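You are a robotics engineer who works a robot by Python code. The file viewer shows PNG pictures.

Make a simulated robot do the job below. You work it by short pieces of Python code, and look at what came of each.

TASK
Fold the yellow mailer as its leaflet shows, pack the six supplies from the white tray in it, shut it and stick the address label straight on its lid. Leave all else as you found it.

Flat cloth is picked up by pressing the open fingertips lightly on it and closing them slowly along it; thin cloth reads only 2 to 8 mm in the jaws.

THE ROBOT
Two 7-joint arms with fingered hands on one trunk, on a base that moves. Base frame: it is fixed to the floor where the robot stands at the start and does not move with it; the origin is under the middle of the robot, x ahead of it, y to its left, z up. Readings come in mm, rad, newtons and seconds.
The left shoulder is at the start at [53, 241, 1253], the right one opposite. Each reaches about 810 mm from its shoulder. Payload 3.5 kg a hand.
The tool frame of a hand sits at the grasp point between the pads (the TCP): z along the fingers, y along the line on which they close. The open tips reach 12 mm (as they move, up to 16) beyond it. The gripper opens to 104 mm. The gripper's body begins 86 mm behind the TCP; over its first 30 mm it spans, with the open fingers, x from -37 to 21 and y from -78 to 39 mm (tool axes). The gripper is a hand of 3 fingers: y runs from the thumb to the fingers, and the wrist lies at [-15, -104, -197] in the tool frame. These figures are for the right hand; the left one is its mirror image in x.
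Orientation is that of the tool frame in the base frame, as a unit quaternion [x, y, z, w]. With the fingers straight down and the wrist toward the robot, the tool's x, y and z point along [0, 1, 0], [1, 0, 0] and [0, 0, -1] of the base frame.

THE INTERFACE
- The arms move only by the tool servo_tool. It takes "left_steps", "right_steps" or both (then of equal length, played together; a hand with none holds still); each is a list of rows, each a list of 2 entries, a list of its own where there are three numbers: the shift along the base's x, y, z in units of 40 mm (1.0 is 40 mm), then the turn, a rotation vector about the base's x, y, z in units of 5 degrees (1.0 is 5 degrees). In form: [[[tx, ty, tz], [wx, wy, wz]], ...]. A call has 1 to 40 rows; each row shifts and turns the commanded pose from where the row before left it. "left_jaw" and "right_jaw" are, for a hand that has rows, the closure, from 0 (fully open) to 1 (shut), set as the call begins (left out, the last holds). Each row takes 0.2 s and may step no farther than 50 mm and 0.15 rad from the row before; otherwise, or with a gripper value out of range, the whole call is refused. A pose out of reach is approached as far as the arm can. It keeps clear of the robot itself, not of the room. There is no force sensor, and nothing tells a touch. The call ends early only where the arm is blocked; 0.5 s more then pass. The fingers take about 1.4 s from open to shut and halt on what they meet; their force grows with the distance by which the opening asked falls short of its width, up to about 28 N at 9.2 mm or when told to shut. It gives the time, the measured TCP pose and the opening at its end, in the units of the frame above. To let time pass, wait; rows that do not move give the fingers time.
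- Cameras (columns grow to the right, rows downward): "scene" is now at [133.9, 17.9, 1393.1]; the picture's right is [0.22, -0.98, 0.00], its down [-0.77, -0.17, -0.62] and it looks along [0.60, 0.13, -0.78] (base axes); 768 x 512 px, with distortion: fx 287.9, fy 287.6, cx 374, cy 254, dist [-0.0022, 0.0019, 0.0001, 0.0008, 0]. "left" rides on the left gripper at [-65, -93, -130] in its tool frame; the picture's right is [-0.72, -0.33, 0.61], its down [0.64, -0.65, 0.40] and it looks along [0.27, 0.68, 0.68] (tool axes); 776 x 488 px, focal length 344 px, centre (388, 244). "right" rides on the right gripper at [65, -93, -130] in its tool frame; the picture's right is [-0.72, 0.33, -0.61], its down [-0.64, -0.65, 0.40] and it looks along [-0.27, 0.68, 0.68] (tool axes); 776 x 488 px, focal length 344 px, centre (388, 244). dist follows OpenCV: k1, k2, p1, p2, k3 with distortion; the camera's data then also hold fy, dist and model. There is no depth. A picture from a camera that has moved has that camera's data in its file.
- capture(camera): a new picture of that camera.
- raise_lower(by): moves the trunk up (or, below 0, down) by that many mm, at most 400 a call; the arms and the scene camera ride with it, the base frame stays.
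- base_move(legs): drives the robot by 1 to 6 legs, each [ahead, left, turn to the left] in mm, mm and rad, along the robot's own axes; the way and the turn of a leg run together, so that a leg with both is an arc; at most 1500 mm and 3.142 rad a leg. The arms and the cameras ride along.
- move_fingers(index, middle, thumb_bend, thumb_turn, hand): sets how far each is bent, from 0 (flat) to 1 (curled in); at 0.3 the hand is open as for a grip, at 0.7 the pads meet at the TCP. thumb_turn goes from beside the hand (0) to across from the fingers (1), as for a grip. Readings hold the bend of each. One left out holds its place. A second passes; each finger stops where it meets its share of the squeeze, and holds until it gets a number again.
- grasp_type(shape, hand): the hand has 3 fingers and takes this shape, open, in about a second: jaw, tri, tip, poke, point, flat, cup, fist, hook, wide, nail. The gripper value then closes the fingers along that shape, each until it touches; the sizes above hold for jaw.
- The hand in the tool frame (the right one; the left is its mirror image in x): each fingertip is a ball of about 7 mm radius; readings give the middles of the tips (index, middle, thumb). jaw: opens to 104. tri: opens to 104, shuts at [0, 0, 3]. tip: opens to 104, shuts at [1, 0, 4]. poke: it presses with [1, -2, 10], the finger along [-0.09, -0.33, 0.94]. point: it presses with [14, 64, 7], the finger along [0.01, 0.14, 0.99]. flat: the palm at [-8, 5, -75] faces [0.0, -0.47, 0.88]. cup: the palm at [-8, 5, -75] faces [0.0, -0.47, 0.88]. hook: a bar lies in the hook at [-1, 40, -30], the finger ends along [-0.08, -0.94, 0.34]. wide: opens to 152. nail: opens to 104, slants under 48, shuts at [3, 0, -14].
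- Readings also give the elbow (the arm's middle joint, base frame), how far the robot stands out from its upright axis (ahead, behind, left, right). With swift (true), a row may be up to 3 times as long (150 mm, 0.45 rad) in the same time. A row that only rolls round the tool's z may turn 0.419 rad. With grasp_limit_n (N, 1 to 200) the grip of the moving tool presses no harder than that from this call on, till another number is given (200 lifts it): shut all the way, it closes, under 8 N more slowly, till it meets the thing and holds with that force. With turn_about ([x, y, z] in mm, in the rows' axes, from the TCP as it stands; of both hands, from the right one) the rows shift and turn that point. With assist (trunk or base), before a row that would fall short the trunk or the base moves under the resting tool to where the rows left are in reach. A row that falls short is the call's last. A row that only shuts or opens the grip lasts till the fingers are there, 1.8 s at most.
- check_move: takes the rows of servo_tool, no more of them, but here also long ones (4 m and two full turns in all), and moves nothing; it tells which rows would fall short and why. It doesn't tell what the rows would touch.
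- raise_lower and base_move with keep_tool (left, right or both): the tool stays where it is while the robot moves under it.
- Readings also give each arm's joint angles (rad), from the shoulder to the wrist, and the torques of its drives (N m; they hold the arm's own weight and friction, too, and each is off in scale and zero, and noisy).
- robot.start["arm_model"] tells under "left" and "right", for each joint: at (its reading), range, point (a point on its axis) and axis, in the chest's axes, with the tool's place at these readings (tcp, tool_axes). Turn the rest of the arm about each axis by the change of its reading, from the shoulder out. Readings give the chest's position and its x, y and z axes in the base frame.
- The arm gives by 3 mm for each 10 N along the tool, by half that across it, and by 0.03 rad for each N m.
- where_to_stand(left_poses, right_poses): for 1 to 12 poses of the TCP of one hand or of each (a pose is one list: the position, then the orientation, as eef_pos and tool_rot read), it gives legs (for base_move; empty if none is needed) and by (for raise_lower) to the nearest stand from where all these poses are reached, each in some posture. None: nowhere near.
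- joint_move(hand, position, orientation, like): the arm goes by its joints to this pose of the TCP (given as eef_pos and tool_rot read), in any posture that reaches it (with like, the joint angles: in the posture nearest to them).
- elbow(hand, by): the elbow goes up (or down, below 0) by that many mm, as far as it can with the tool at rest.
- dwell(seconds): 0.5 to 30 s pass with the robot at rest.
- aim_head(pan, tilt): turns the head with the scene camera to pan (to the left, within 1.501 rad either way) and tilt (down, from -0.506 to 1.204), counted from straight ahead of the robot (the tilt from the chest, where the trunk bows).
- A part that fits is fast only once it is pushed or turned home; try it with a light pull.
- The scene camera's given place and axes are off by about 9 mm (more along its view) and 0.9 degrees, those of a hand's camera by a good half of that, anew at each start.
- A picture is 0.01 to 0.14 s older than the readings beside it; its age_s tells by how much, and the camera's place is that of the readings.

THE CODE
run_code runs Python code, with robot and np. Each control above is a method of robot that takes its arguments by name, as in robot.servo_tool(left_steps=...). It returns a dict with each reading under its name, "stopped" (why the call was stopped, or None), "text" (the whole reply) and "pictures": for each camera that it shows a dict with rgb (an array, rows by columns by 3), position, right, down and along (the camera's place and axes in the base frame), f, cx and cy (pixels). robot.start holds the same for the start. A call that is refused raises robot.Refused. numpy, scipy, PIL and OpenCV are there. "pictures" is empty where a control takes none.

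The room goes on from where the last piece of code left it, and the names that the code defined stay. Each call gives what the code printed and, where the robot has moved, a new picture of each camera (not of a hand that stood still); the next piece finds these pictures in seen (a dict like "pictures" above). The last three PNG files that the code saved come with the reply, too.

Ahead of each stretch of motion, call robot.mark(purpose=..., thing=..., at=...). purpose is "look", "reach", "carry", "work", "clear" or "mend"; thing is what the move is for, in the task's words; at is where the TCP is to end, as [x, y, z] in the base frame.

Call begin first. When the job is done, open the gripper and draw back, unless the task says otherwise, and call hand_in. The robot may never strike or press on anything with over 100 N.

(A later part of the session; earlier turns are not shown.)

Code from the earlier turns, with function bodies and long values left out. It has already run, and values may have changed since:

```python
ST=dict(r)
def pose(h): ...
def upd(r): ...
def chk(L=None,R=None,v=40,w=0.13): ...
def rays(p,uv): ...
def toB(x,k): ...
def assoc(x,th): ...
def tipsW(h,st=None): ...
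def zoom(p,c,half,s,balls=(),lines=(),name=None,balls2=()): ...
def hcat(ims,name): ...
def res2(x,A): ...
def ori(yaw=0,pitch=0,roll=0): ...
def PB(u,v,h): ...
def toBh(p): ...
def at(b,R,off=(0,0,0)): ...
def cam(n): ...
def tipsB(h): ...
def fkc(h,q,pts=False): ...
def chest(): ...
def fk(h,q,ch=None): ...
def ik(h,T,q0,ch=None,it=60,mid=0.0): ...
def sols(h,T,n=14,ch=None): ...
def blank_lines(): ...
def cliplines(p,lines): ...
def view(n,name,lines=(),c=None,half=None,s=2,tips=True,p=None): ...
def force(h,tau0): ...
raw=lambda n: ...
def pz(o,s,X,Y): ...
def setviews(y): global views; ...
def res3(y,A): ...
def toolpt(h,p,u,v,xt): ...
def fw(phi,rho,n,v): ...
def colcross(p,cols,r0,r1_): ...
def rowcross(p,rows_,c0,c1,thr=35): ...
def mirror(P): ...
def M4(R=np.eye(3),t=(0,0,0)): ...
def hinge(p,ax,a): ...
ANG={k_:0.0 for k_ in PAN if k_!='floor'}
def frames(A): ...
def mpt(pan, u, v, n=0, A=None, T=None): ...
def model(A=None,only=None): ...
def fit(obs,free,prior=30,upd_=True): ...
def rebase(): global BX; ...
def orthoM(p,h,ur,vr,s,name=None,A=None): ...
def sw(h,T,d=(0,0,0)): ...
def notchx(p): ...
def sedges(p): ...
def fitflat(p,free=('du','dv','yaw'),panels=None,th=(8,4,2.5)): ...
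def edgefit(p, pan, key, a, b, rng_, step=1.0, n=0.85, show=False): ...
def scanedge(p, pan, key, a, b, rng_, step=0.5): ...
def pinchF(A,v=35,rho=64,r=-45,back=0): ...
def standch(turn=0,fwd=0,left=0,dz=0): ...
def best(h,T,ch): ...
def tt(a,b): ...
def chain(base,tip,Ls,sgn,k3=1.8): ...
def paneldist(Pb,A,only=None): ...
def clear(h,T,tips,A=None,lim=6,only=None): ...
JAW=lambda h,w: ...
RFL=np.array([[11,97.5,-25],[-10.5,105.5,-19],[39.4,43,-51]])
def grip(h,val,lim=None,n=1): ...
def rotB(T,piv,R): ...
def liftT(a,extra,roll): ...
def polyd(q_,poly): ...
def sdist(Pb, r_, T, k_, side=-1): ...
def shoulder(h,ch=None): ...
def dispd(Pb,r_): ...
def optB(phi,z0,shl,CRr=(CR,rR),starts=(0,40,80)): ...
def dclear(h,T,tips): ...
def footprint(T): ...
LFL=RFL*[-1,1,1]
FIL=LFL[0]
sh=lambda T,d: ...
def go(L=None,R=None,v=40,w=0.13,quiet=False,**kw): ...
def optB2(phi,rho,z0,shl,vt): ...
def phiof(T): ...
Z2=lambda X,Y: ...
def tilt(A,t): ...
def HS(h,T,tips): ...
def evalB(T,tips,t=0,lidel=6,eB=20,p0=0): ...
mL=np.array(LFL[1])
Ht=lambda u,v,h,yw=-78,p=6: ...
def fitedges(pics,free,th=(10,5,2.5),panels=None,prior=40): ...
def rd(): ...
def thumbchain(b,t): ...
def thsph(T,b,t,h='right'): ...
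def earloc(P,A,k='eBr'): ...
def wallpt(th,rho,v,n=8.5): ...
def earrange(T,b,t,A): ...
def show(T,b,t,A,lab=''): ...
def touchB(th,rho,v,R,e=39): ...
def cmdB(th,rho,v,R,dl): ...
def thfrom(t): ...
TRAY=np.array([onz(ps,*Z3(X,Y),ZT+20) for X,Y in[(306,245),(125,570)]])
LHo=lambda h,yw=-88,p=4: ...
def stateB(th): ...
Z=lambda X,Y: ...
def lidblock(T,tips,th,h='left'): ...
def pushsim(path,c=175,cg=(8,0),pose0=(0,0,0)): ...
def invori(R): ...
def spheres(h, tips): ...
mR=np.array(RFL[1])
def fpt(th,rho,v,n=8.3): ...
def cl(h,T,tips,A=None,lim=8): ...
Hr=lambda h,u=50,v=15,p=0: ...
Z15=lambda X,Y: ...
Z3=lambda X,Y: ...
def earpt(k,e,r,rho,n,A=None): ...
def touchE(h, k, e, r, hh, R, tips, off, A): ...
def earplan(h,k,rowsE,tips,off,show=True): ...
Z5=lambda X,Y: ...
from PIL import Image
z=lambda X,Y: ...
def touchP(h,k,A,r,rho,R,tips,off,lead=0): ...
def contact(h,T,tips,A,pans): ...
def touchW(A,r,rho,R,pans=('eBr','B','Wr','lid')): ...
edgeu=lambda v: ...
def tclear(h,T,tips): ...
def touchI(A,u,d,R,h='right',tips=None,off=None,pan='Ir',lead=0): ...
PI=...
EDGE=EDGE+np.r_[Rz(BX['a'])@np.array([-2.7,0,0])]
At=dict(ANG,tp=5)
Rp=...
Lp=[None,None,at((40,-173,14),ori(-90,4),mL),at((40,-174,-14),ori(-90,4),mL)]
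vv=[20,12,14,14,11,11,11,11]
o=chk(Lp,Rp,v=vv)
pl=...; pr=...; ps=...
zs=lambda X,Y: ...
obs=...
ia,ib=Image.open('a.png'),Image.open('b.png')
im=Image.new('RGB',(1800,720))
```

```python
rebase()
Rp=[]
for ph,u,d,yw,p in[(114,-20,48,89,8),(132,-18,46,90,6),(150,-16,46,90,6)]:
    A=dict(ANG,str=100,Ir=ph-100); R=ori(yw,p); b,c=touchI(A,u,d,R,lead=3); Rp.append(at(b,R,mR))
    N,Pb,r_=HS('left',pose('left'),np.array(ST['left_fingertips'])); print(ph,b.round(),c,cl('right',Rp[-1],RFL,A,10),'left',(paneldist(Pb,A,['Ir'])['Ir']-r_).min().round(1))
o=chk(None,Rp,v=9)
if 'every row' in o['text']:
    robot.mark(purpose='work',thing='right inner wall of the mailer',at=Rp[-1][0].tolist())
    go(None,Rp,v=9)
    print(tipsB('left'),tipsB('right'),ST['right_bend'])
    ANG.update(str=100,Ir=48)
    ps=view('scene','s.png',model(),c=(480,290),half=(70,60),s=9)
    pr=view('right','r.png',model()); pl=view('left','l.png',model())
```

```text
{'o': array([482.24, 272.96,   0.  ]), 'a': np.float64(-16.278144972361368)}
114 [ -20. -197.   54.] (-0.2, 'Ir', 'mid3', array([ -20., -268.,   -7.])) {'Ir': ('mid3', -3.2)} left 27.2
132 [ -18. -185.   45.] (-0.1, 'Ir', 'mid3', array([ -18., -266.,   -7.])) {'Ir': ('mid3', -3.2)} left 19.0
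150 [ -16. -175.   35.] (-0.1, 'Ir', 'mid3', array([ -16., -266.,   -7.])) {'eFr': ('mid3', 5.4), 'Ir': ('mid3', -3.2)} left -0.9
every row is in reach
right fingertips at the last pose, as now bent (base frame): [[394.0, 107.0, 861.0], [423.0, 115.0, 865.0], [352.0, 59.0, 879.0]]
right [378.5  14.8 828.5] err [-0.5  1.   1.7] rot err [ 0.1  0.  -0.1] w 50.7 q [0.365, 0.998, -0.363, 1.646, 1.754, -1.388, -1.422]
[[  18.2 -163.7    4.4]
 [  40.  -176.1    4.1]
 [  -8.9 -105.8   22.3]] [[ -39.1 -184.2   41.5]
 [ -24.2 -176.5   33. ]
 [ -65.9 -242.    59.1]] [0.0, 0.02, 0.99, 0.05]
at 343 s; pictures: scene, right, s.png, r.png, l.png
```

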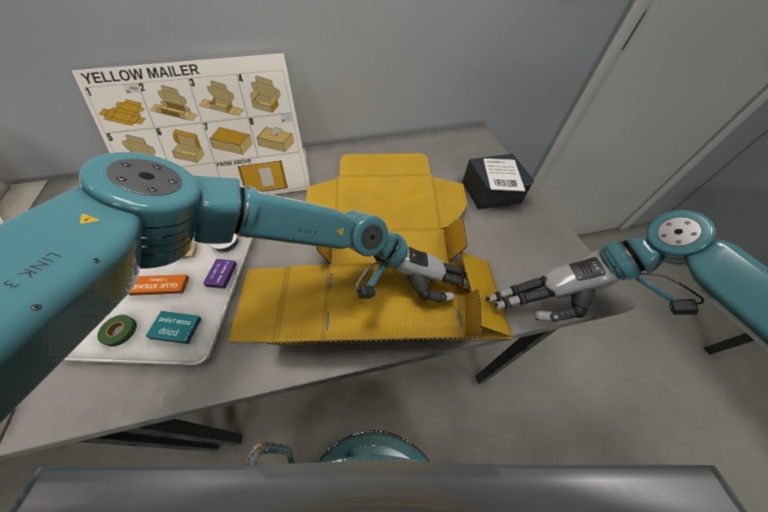

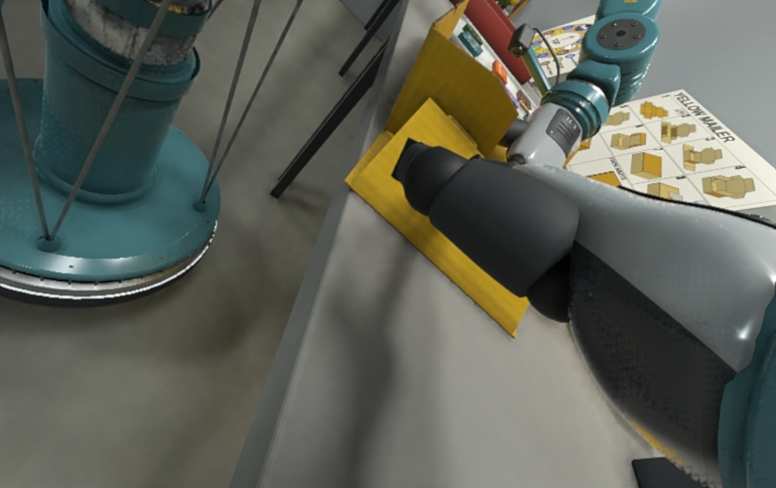

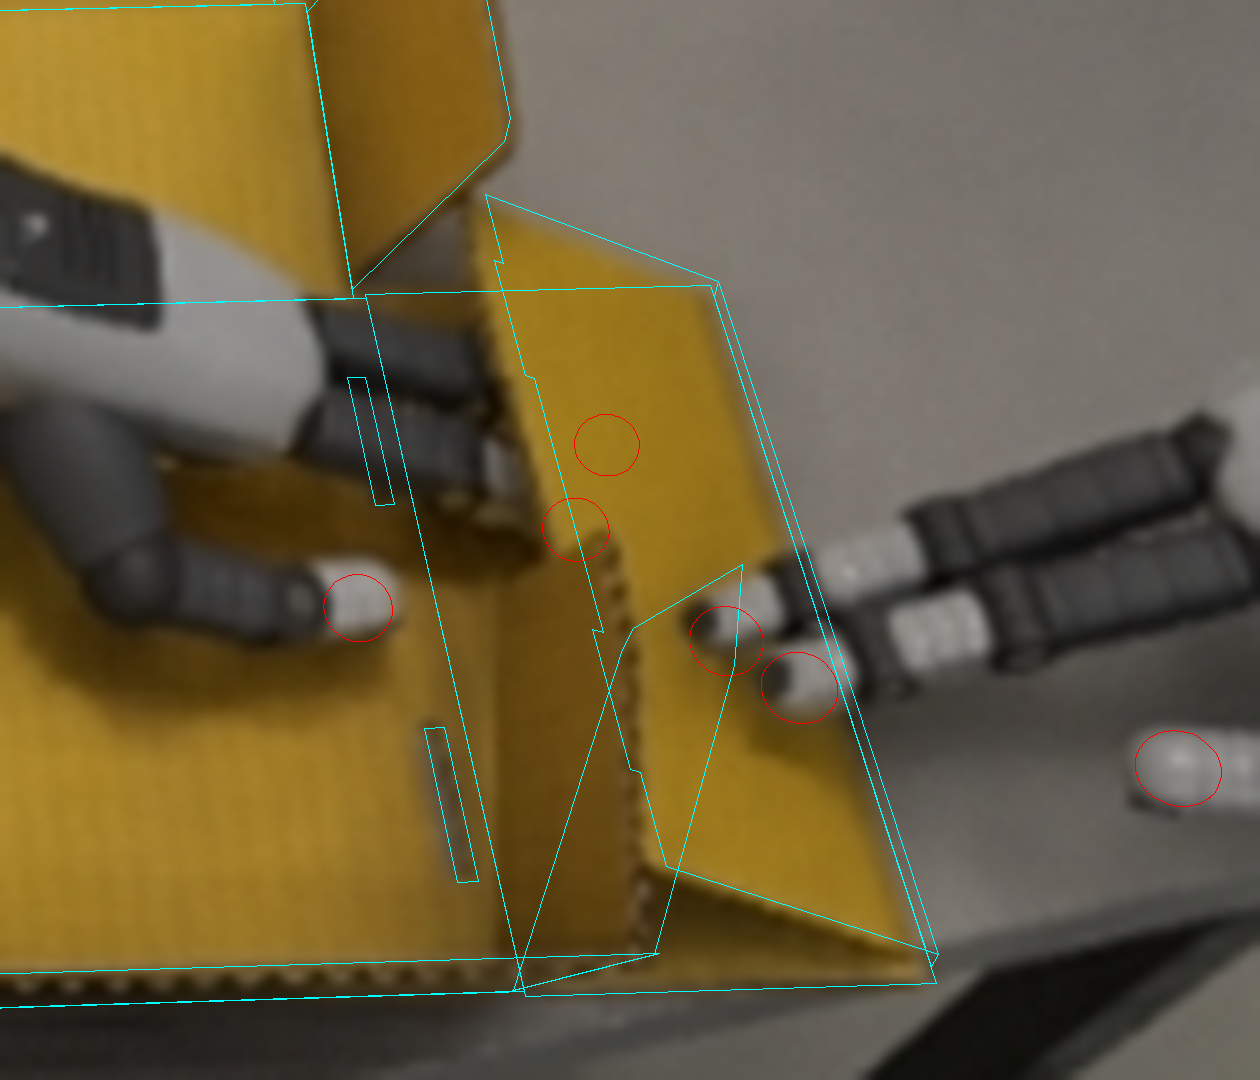

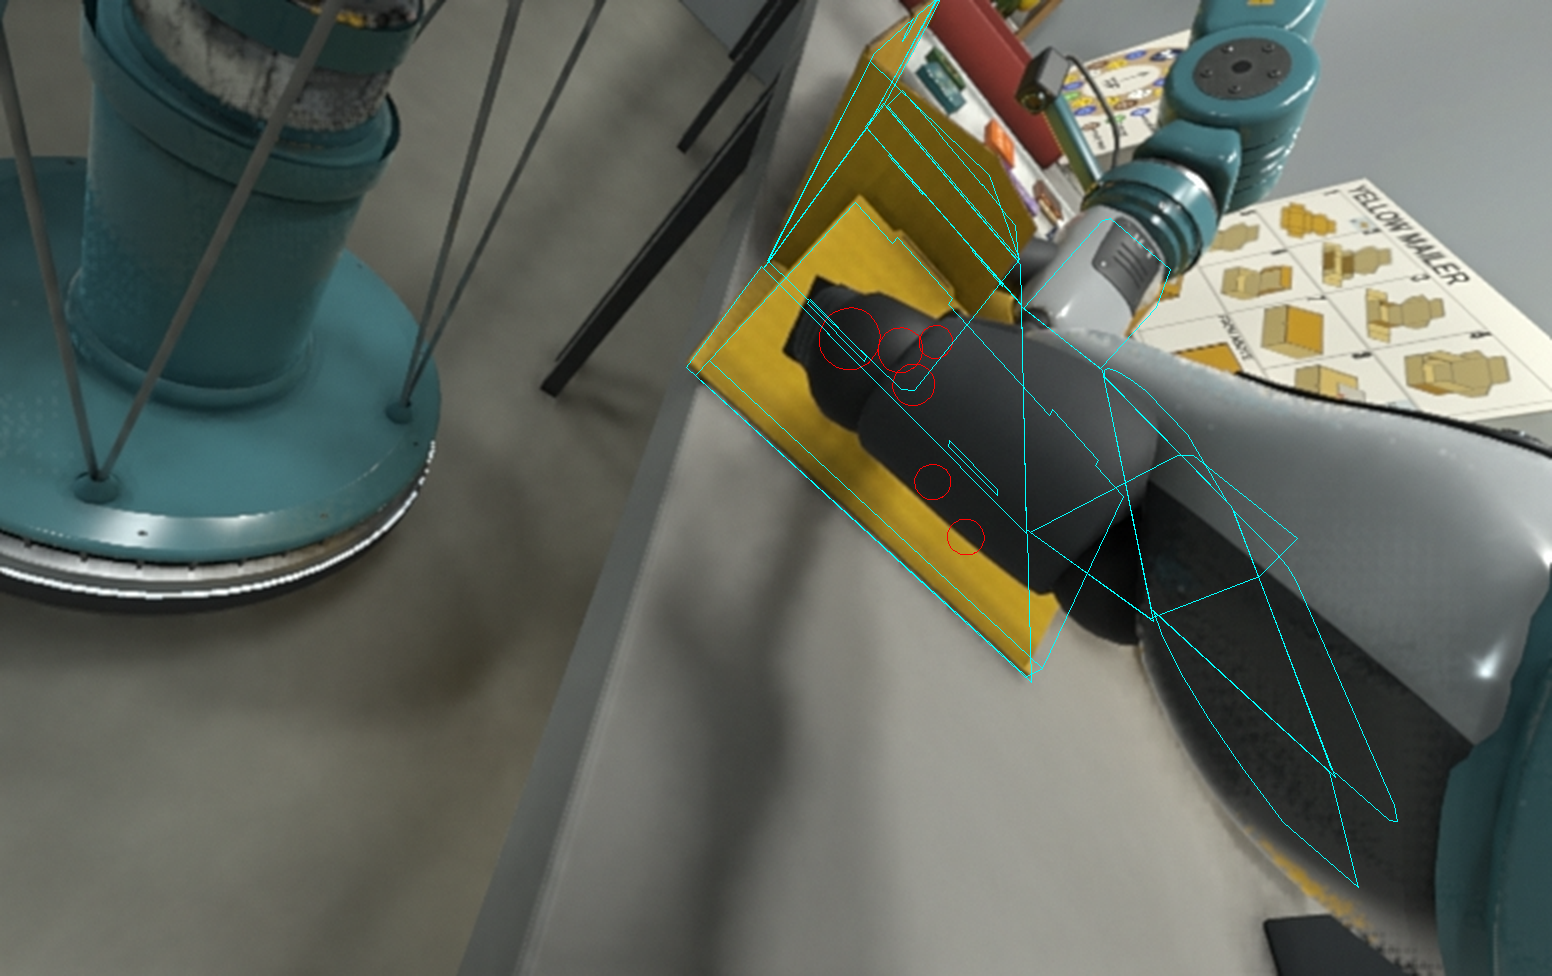

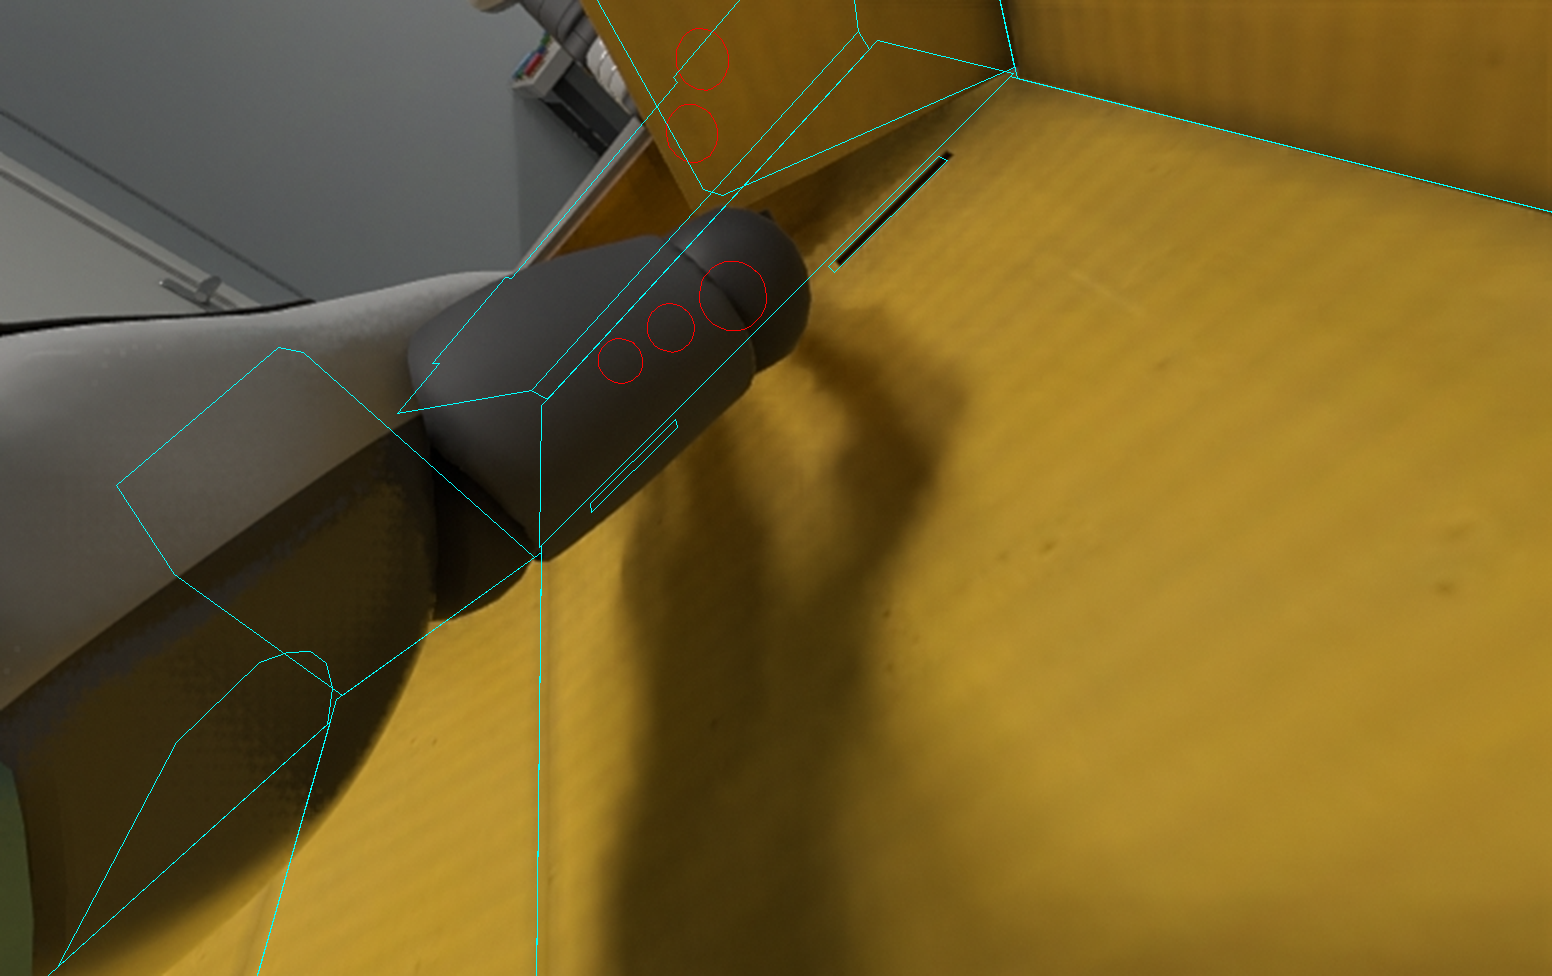

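```python
zs=lambda X,Y:pz((410,230),9,X,Y)
obs=[(ps,zs(470,195),('Ir',79,-302)),(ps,zs(645,860),('Ir',-79,-302)),(pr,z(861,196),('Ir',-79,-302)),(pr,z(690,363),('Sr',-86,-215)),(pr,z(1030,675),('Sr',86,-215)),(pr,z(900,230),('Ir',-60,-305)),
(pl,z(950,154),('floor',-62,-124)),(pl,z(838,266),('floor',-27.5,-124)),(ps,zs(366,295),('floor',85,-131)),(ps,zs(708,282),('Sr',86,-215)),(ps,zs(935,978),('Sr',-86,-215)),(pr,z(1020,235),('eFr',-149,-208)),(pr,z(865,50),('eFr',-165.5,-128)),(ps,zs(605,535),('eFr',-149,-208)),(ps,zs(640,958),('eFr',-165.5,-128))]
ANG.update(str=130,Ir=20,eFr=85)
fit(obs,['du','dv','yaw','str','Ir','eFr','F'],prior=100)
zoom(pr,(360,178),(25,20),18,[],[],'a.png'); zoom(pr,(512,322),(25,20),18,[],[],'b.png')
ia,ib=Image.open('a.png'),Image.open('b.png'); im=Image.new('RGB',(1800,720)); im.paste(ia,(0,0)); im.paste(ib,(900,0)); im.save('r.png')
view('scene','s.png',[],c=(490,300),half=(40,50),s=11,p=ps,tips=False)
view('right','b.png',model(only=['Ir','str','Sr']),c=(440,230),half=(110,120),s=5,p=pr,tips=False)
```

```text
{'du': -2.2, 'dv': 1.6, 'yaw': 0.4, 'str': 142.4, 'Ir': 2.0, 'eFr': 82.4, 'F': 73.8} res [0.2 1.3 1.6 1.8 0.6 0.3 2.2 2.1 0.9 0.7 0.9 7.  2.6 0.6 1.5]
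at 343 s; pictures: r.png, s.png, b.png
```

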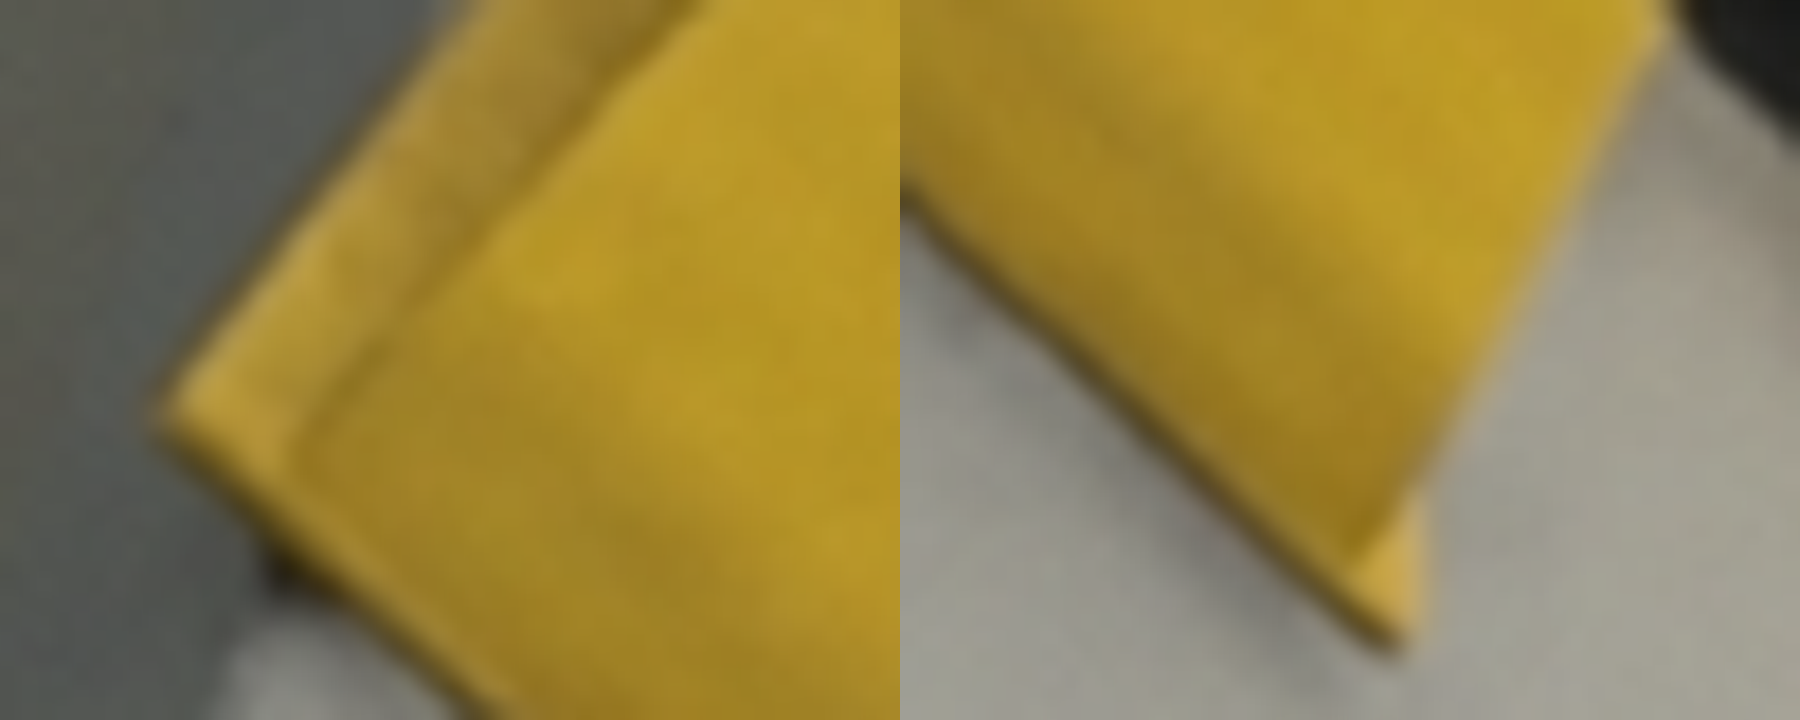

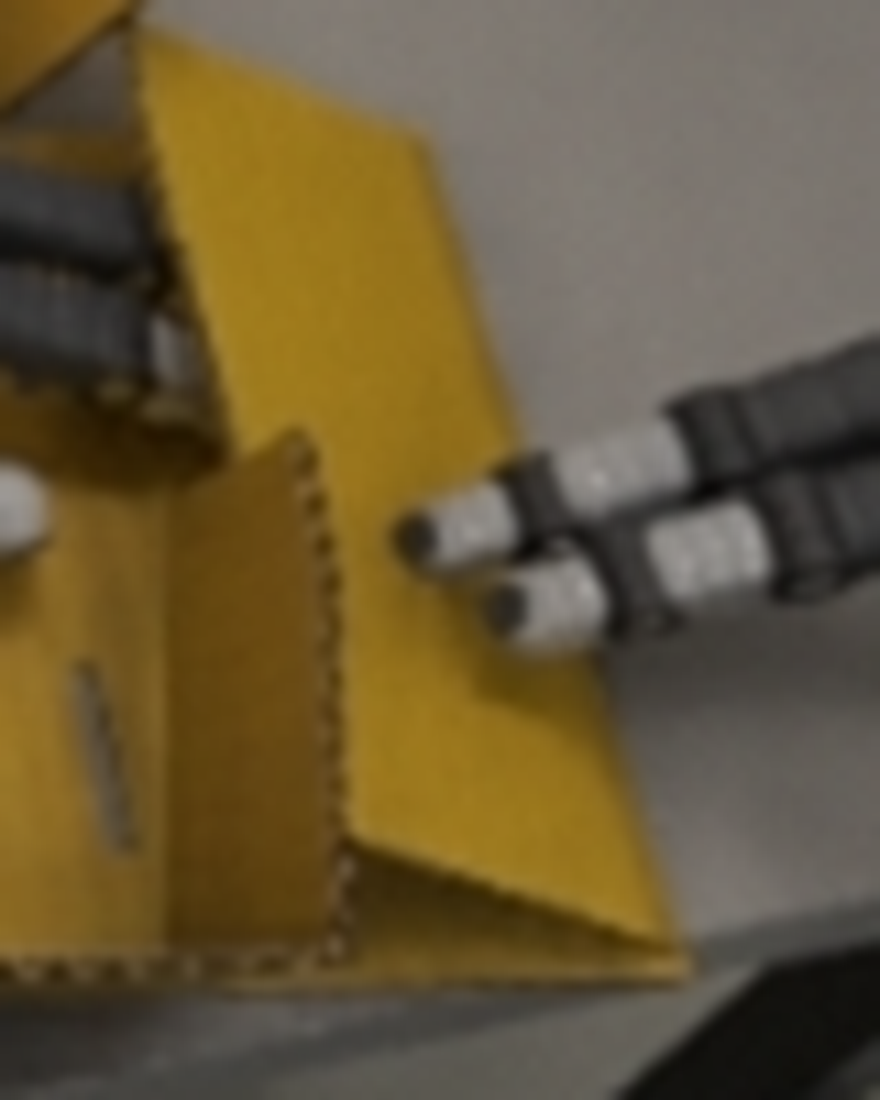

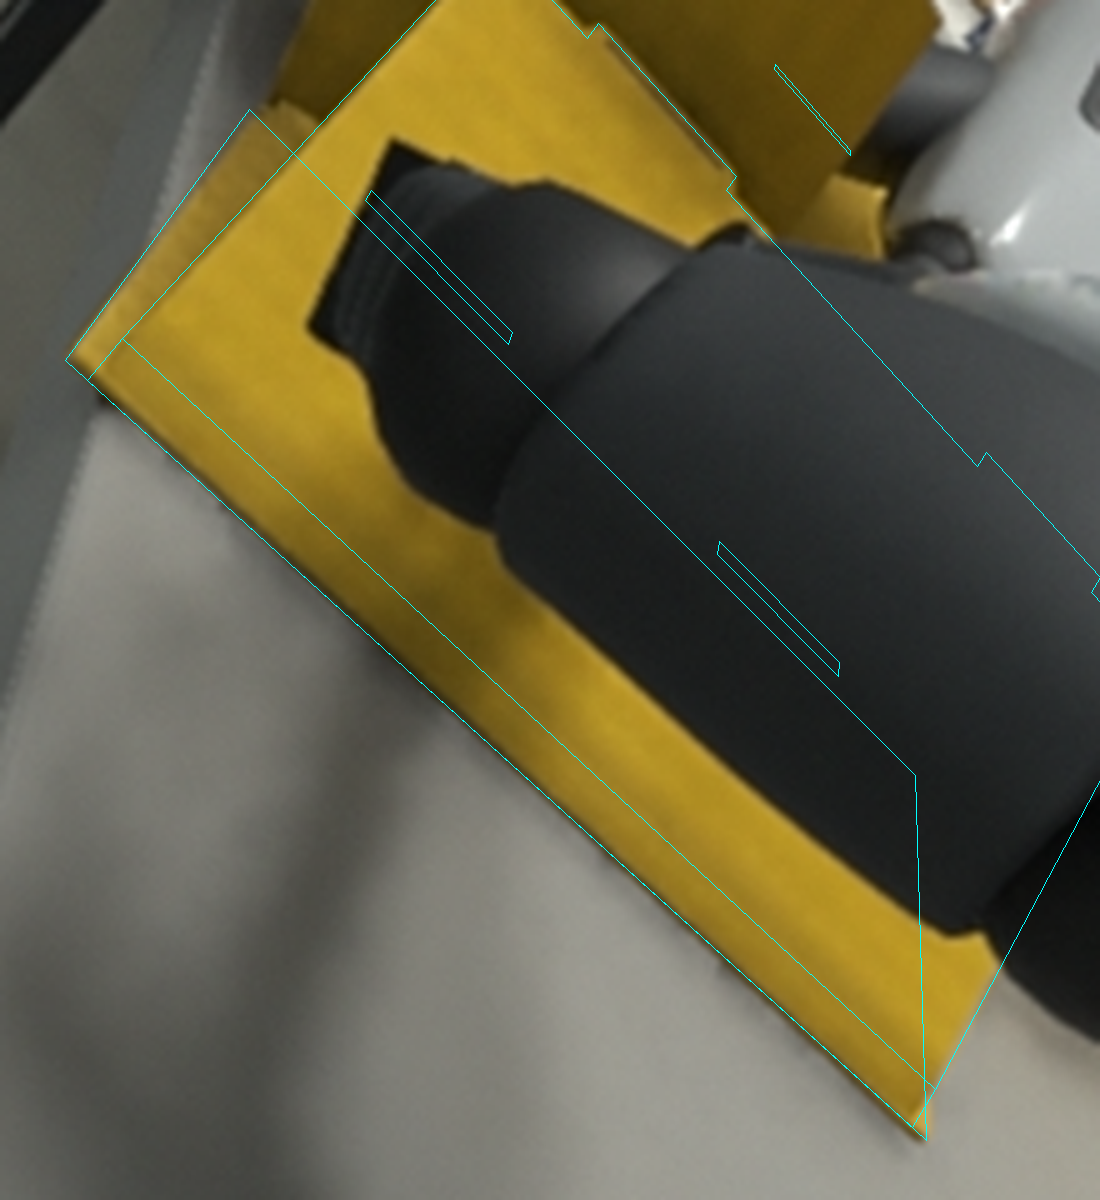

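```python
rebase(); E=toBh(EDGE); print(E, toBh(TRAY))
LPN=np.array([LFL[0],LFL[1],[0.3,1.,np.nan]])
for roll in(15,-15):
    R=ori(-90,-20,roll); T=at((32,131,24),R); print(roll,toBh(T[0]+T[1]@mL).round(1),toBh(T[0]+T[1]@FIL).round(1),sw('left',T))
```

```text
{'o': array([480.58, 275.13,   0.  ]), 'a': np.float64(-15.853054686903274)}
[[-180.33  340.39    0.  ]
 [ -58.1  -339.32    0.  ]] [[186.28 298.21  20.  ]
 [-83.31 315.51  20.  ]]
15 [37.2 24.7  7.7] [14.9 32.1 10.7] (374, array([ -4., 162., 242.]))
-15 [47.1 26.5  2.6] [27.8 30.1 16. ] (467, array([ 97., 165., 235.]))
at 343 s; pictures: none, as the robot has not moved
```

```python
ANG.update(B=11,lid=-5)
for p,roll,u in[(-22,15,39),(-25,15,39),(-25,20,42)]:
    RP=ori(-90,p,roll); T=at((u,27,6),RP,mL); print(p,roll,'TCP',toBh(T[0]).round(),sw('left',T))
    for th in(11,50,62,70,80,90,92): print('  ',th,{k:v for k,v in cl('left',T,LPN,dict(ANG,B=th,lid=-2),22).items() if k not in('floor','table')})
Ar=dict(ANG,str=76,Ir=0,eFr=70,tp=6)
Rp=[at((-24,-203,54),ori(88,8),mR),at((-45,-258,54),ori(82,16),mR),at((-96,-250,28),ori(75,27),mR),at((-97,-210,8),ori(72,32),mR),at((-88,-203,8),ori(72,32),mR),at((-72,-202,9),ori(72,32),mR)]
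for T in Rp: print(cl('right',T,RFL,Ar,12),tclear('right',T,RFL),sw('right',T)[0])
```

```text
-22 15 TCP [ 34. 133.  26.] (377, array([ -3., 156., 245.]))
   11 {}
   50 {'eBl': ('th2', 16.8)}
   62 {'eBl': ('th1', 11.0)}
   70 {'eBl': ('th1', 3.6)}
   80 {'eBl': ('th1', 4.0)}
   90 {'eBl': ('th1', 9.2)}
   92 {'eBl': ('th1', 9.9)}
-25 15 TCP [ 34. 132.  31.] (379, array([ -3., 144., 251.]))
   11 {}
   50 {'eBl': ('th2', 16.8)}
   62 {'eBl': ('th2', 11.3)}
   70 {'eBl': ('th2', 4.9)}
   80 {'eBl': ('th2', 6.1)}
   90 {'eBl': ('th2', 11.1)}
   92 {'eBl': ('th2', 11.9)}
-25 20 TCP [ 39. 132.  31.] (370, array([-15., 146., 248.]))
   11 {}
   50 {'eBl': ('th2', 15.6)}
   62 {'eBl': ('th2', 10.2)}
   70 {'eBl': ('th1', 4.4)}
   80 {'eBl': ('th2', 5.6)}
   90 {'eBl': ('th2', 10.5)}
   92 {'eBl': ('th2', 11.2)}
{'Ir': ('idx2', -9.3)} ('mid3', 46.7) 438
{} ('mid3', 46.7) 465
{} ('mid3', 27.9) 465
{'Sr': ('mid3', 7.9), 'str': ('mid3', 11.0), 'table': ('mid3', 0.7)} ('mid3', 10.0) 463
{'Sr': ('mid3', -0.4), 'str': ('mid3', 2.7), 'Ir': ('mid2', 5.5), 'table': ('mid3', 0.7)} ('mid3', 2.3) 462
{'Sr': ('mid2', -5.6), 'str': ('mid2', -6.4), 'Ir': ('mid2', -3.5), 'table': ('mid3', 1.7)} ('mid3', 1.7) 467
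at 343 s; pictures: none, as the robot has not moved
```

```python
RP=ori(-90,-26,15)
Lp=[None,at((40,-166,22),ori(-90,2),mL),at((38,-70,42),ori(-90,-10,7),mL),at((39,27,28),RP,mL)]
for T in Lp[1:]: print(cl('left',T,LFL,Ar,15),sw('left',T)[0])
o=chk(Lp,Rp[:4],v=[20,30,38,38])
if 'every row' in o['text']:
    robot.mark(purpose='reach',thing='right side wall of the mailer',at=Rp[3][0].tolist())
    go(Lp,Rp[:4],v=[20,30,38,38])
    upd(robot.move_fingers(thumb_bend=0.12,thumb_turn=1.0,hand='left'))
    print(tipsB('left'),tipsB('right'),ST['left_bend'],ST['left_fingertips'])
    ANG.update(Ar)
    ps=view('scene','s.png',model(),c=(400,260),half=(200,120),s=3.8)
    pr=view('right','r.png',model()); pl=view('left','l.png',model())
```

```text
{'Sr': ('mid3', 8.3)} 481
{} 415
{'floor': ('mid3', 14.1)} 374
every row is in reach
left fingertips at the last pose, as now bent (base frame): [[508.0, 305.0, 854.0], [525.0, 286.0, 851.0], [487.0, 354.0, 893.0]]
right fingertips at the last pose, as now bent (base frame): [[305.0, 102.0, 829.0], [328.0, 100.0, 824.0], [248.0, 69.0, 820.0]]
left [548.5 392.7 879.4] err [-0.4  0.7  2.4] rot err [ 0.  -0.2  0. ] w 51.5 q [0.937, 0.428, -1.012, 1.958, -2.313, 1.681, 2.649]
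right [277.4  37.6 758.2] err [ 0.4 -1.9  0.5] rot err [-0.6  0.2 -0. ] w 51.3 q [-0.326, 0.871, 0.04, 1.517, 2.21, -1.23, -1.95]
[[ 16.8  35.7  34.1]
 [ 40.   26.8  29.4]
 [-56.2 179.8  95.2]] [[-119.2 -214.2    8.5]
 [ -94.9 -211.     8.7]
 [-163.7 -262.1   -1.3]] [0.0, 0.0, 0.29, 0.37] [[-10.6, 96.1, -24.6], [11.7, 106.2, -18.2], [-83.2, -60.3, -35.3]]
at 348 s; pictures: scene, right, left, s.png, r.png, l.png
```

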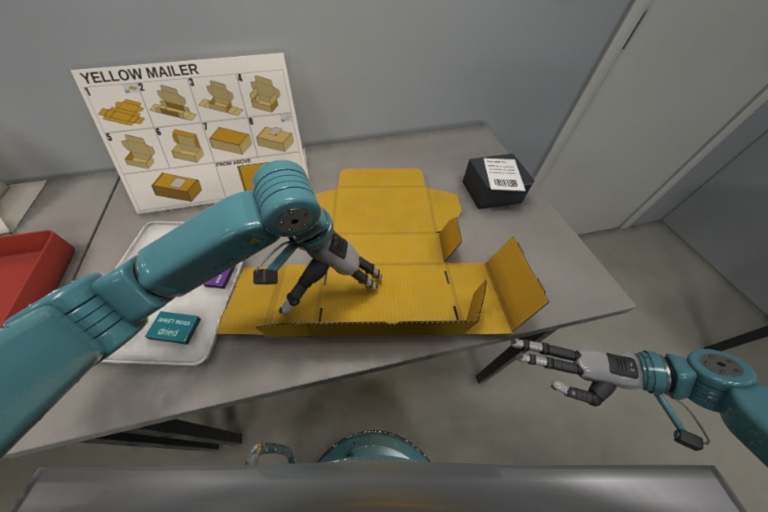

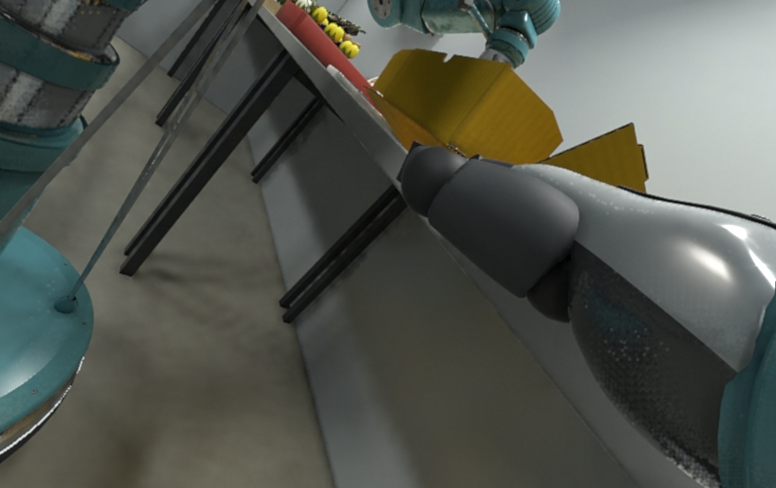

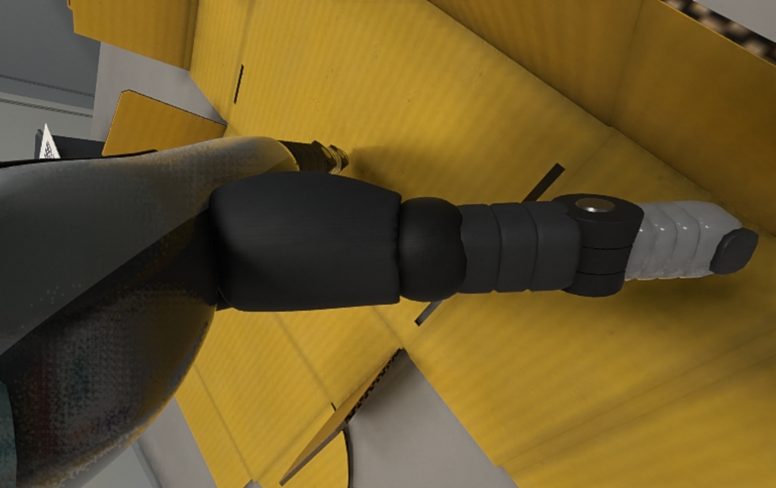

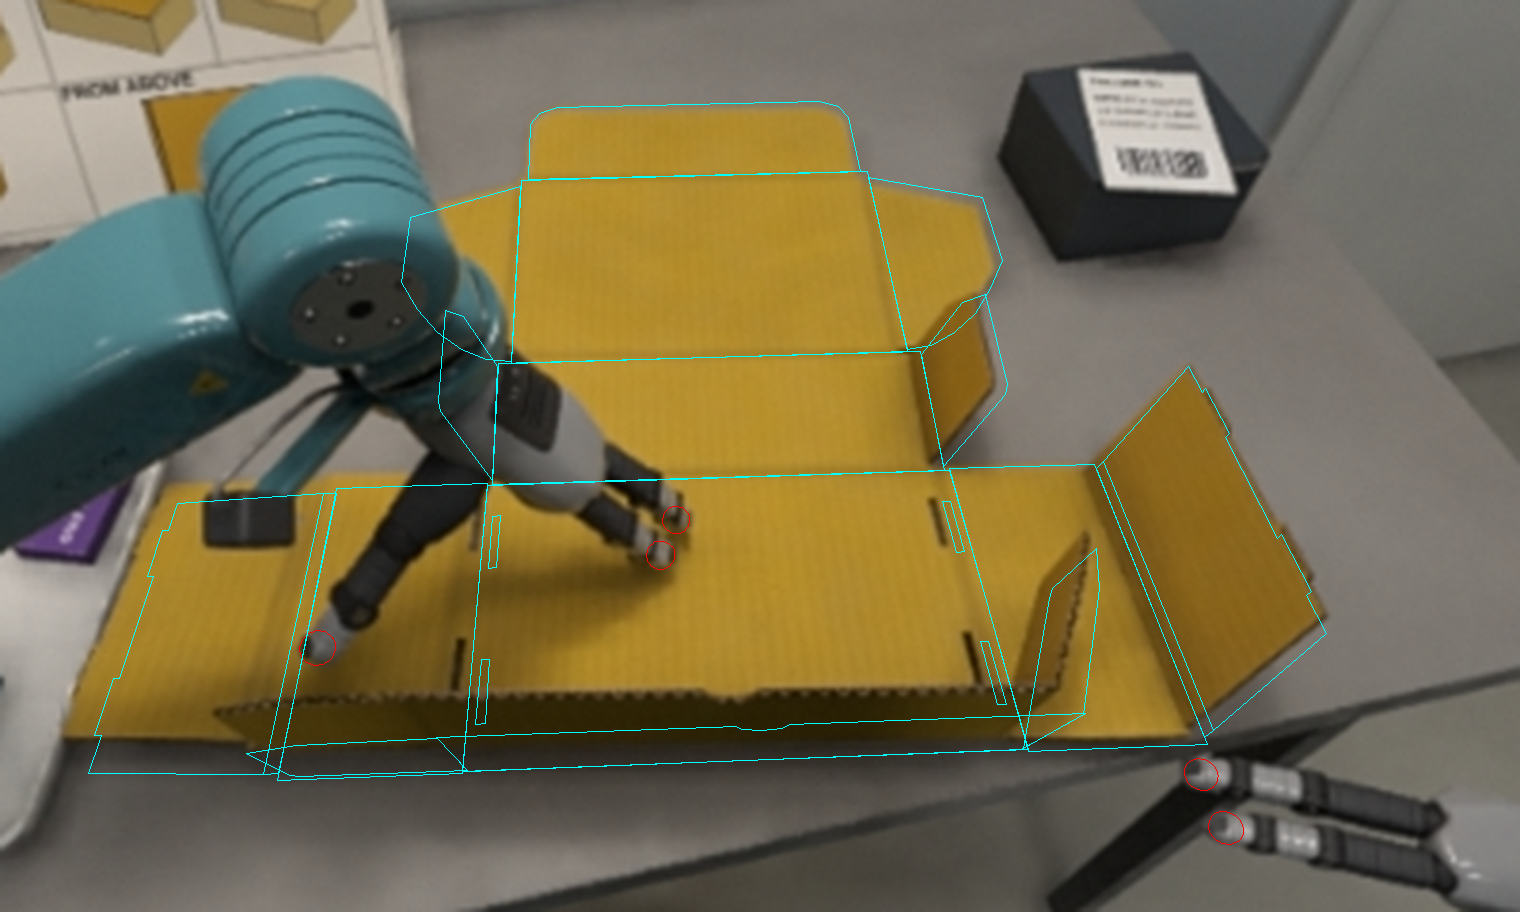

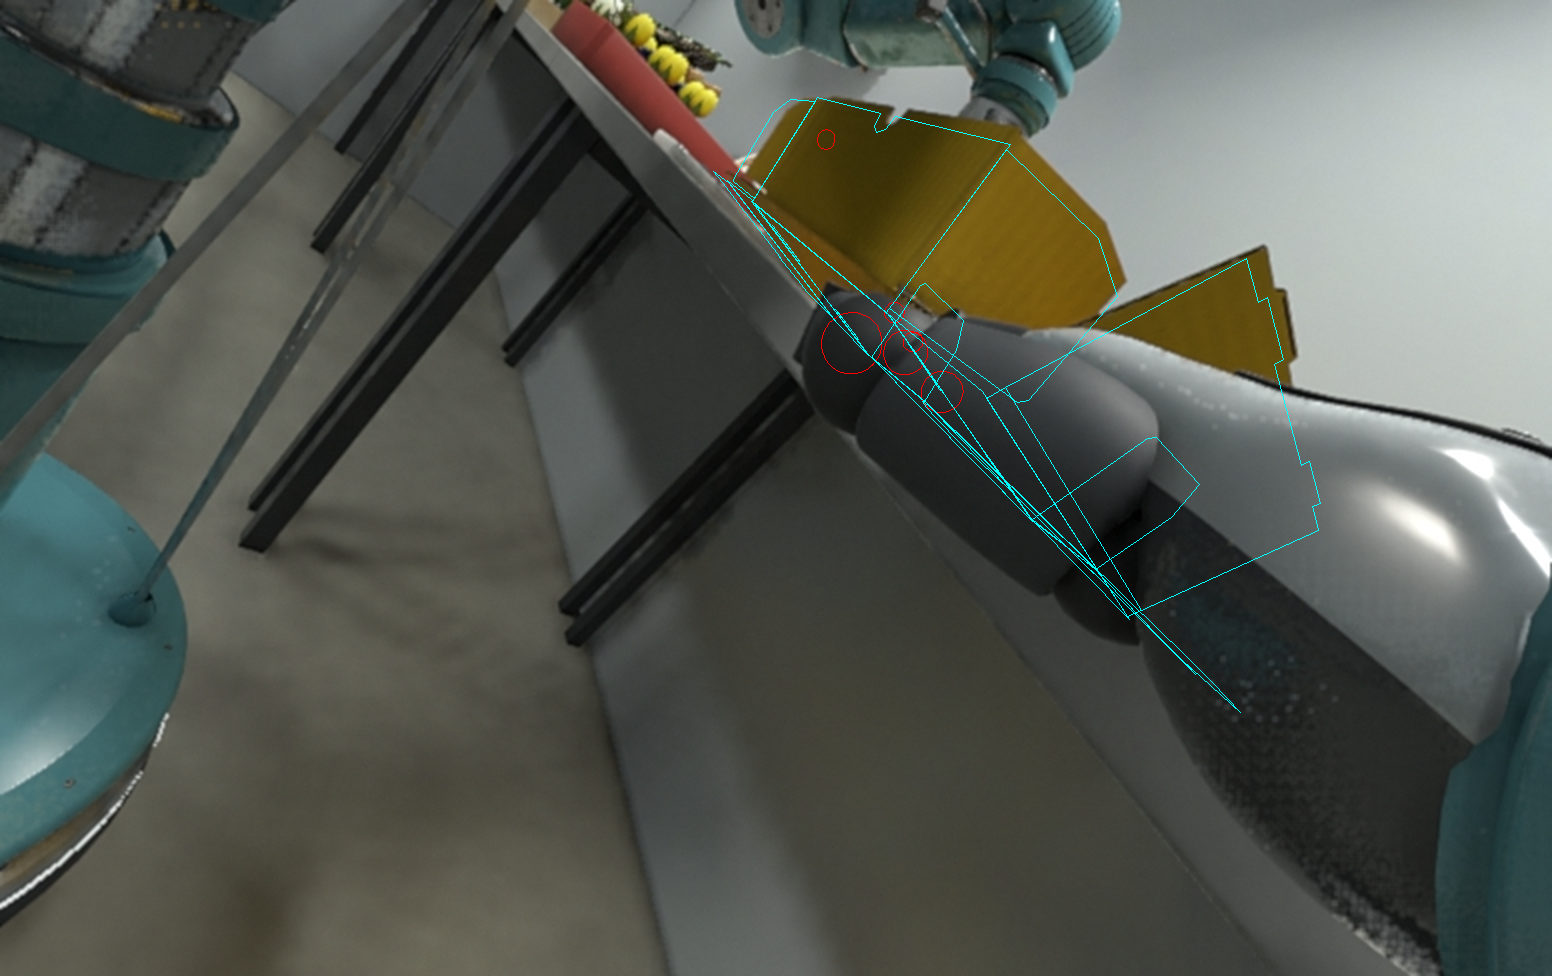

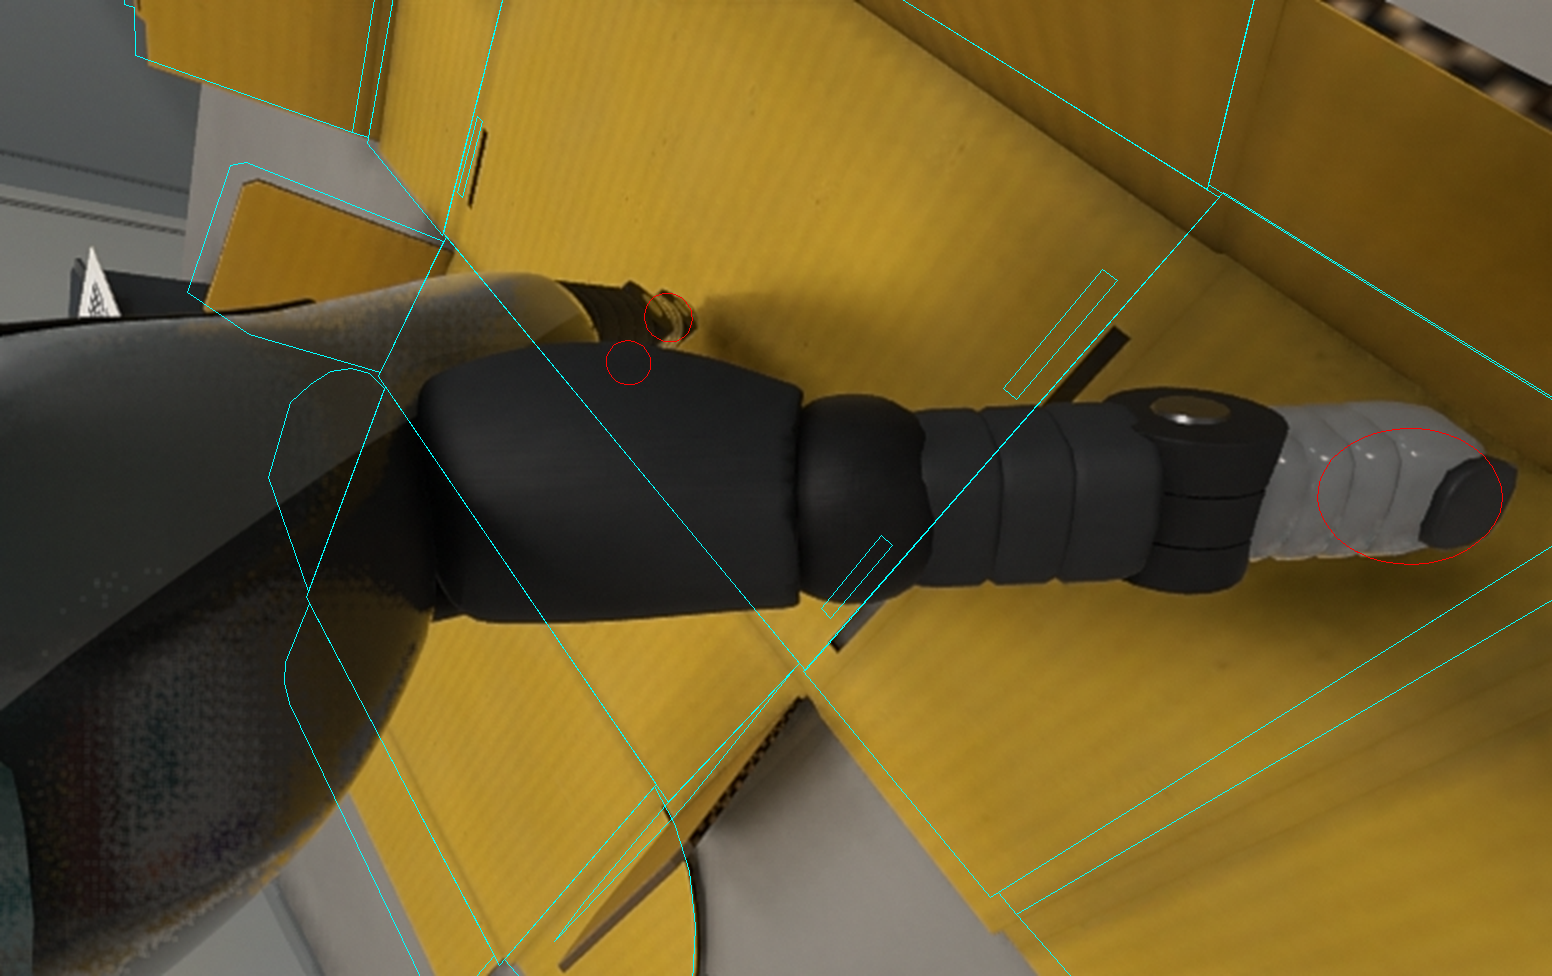

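```python
zs=lambda X,Y:pz((200,140),3.8,X,Y)
obs=[(pl,z(1117,327),('floor',-62,122)),(pl,z(1131,339),('floor',-62,126.3)),(pl,z(838,653),('floor',62,126.3)),(pl,z(486,130),('floor',27.5,-124)),(pl,z(471,207),('floor',62,-124)),(pl,z(378,141),('Sr',86,-215)),(pl,z(148,66),('Ir',79,-302)),(pl,z(998,932),('Sl',86,215)),(pl,z(258,180),('eBr',87.5,-204)),(pl,z(207,305),('eBr',149,-208)),(pl,z(563,970),('eBl',149,208)),
(pr,z(1266,246),('Ir',-79,-302)),(pr,z(1016,127),('F',-168,-128)),(pr,z(1126,280),('eFr',-149,-208)),(pr,z(1105,217),('eFr',-162,-184)),
(ps,zs(1327,617),('Ir',-79,-302)),(ps,zs(1191,364),('Ir',79,-302)),(ps,zs(1186,735),('Sr',-86,-215)),(ps,zs(1088,535),('eFr',-149,-208)),(ps,zs(730,702),('F',-157,0)),(ps,zs(63,738),('Il',-79,302)),(ps,zs(862,178),('lid',332,-120)),(ps,zs(976,206),('Wr',300,-193.5)),(ps,zs(216,712),('eFl',-149,208))]
fit(obs,['du','dv','dh','yaw','tp','tr','str','eFr','F','B','lid','eBr','eBl'],prior=100)
view('scene','s.png',model(),c=(400,260),half=(200,120),s=3.8,p=ps)
```

```text
{'du': 2.9, 'dv': 10.8, 'dh': -1.7, 'yaw': -1.5, 'tp': 10.5, 'tr': -0.2, 'str': 68.6, 'eFr': 66.1, 'F': 71.2, 'B': 12.5, 'lid': -2.2, 'eBr': 76.0, 'eBl': 78.1} res [0.7 0.3 0.9 0.4 0.3 3.6 0.9 1.6 1.  0.9 0.8 1.  1.8 0.9 1.3 0.4 1.2 1.  0.2 0.6 1.2 0.2 0.2 1.6]
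at 348 s; pictures: s.png
```

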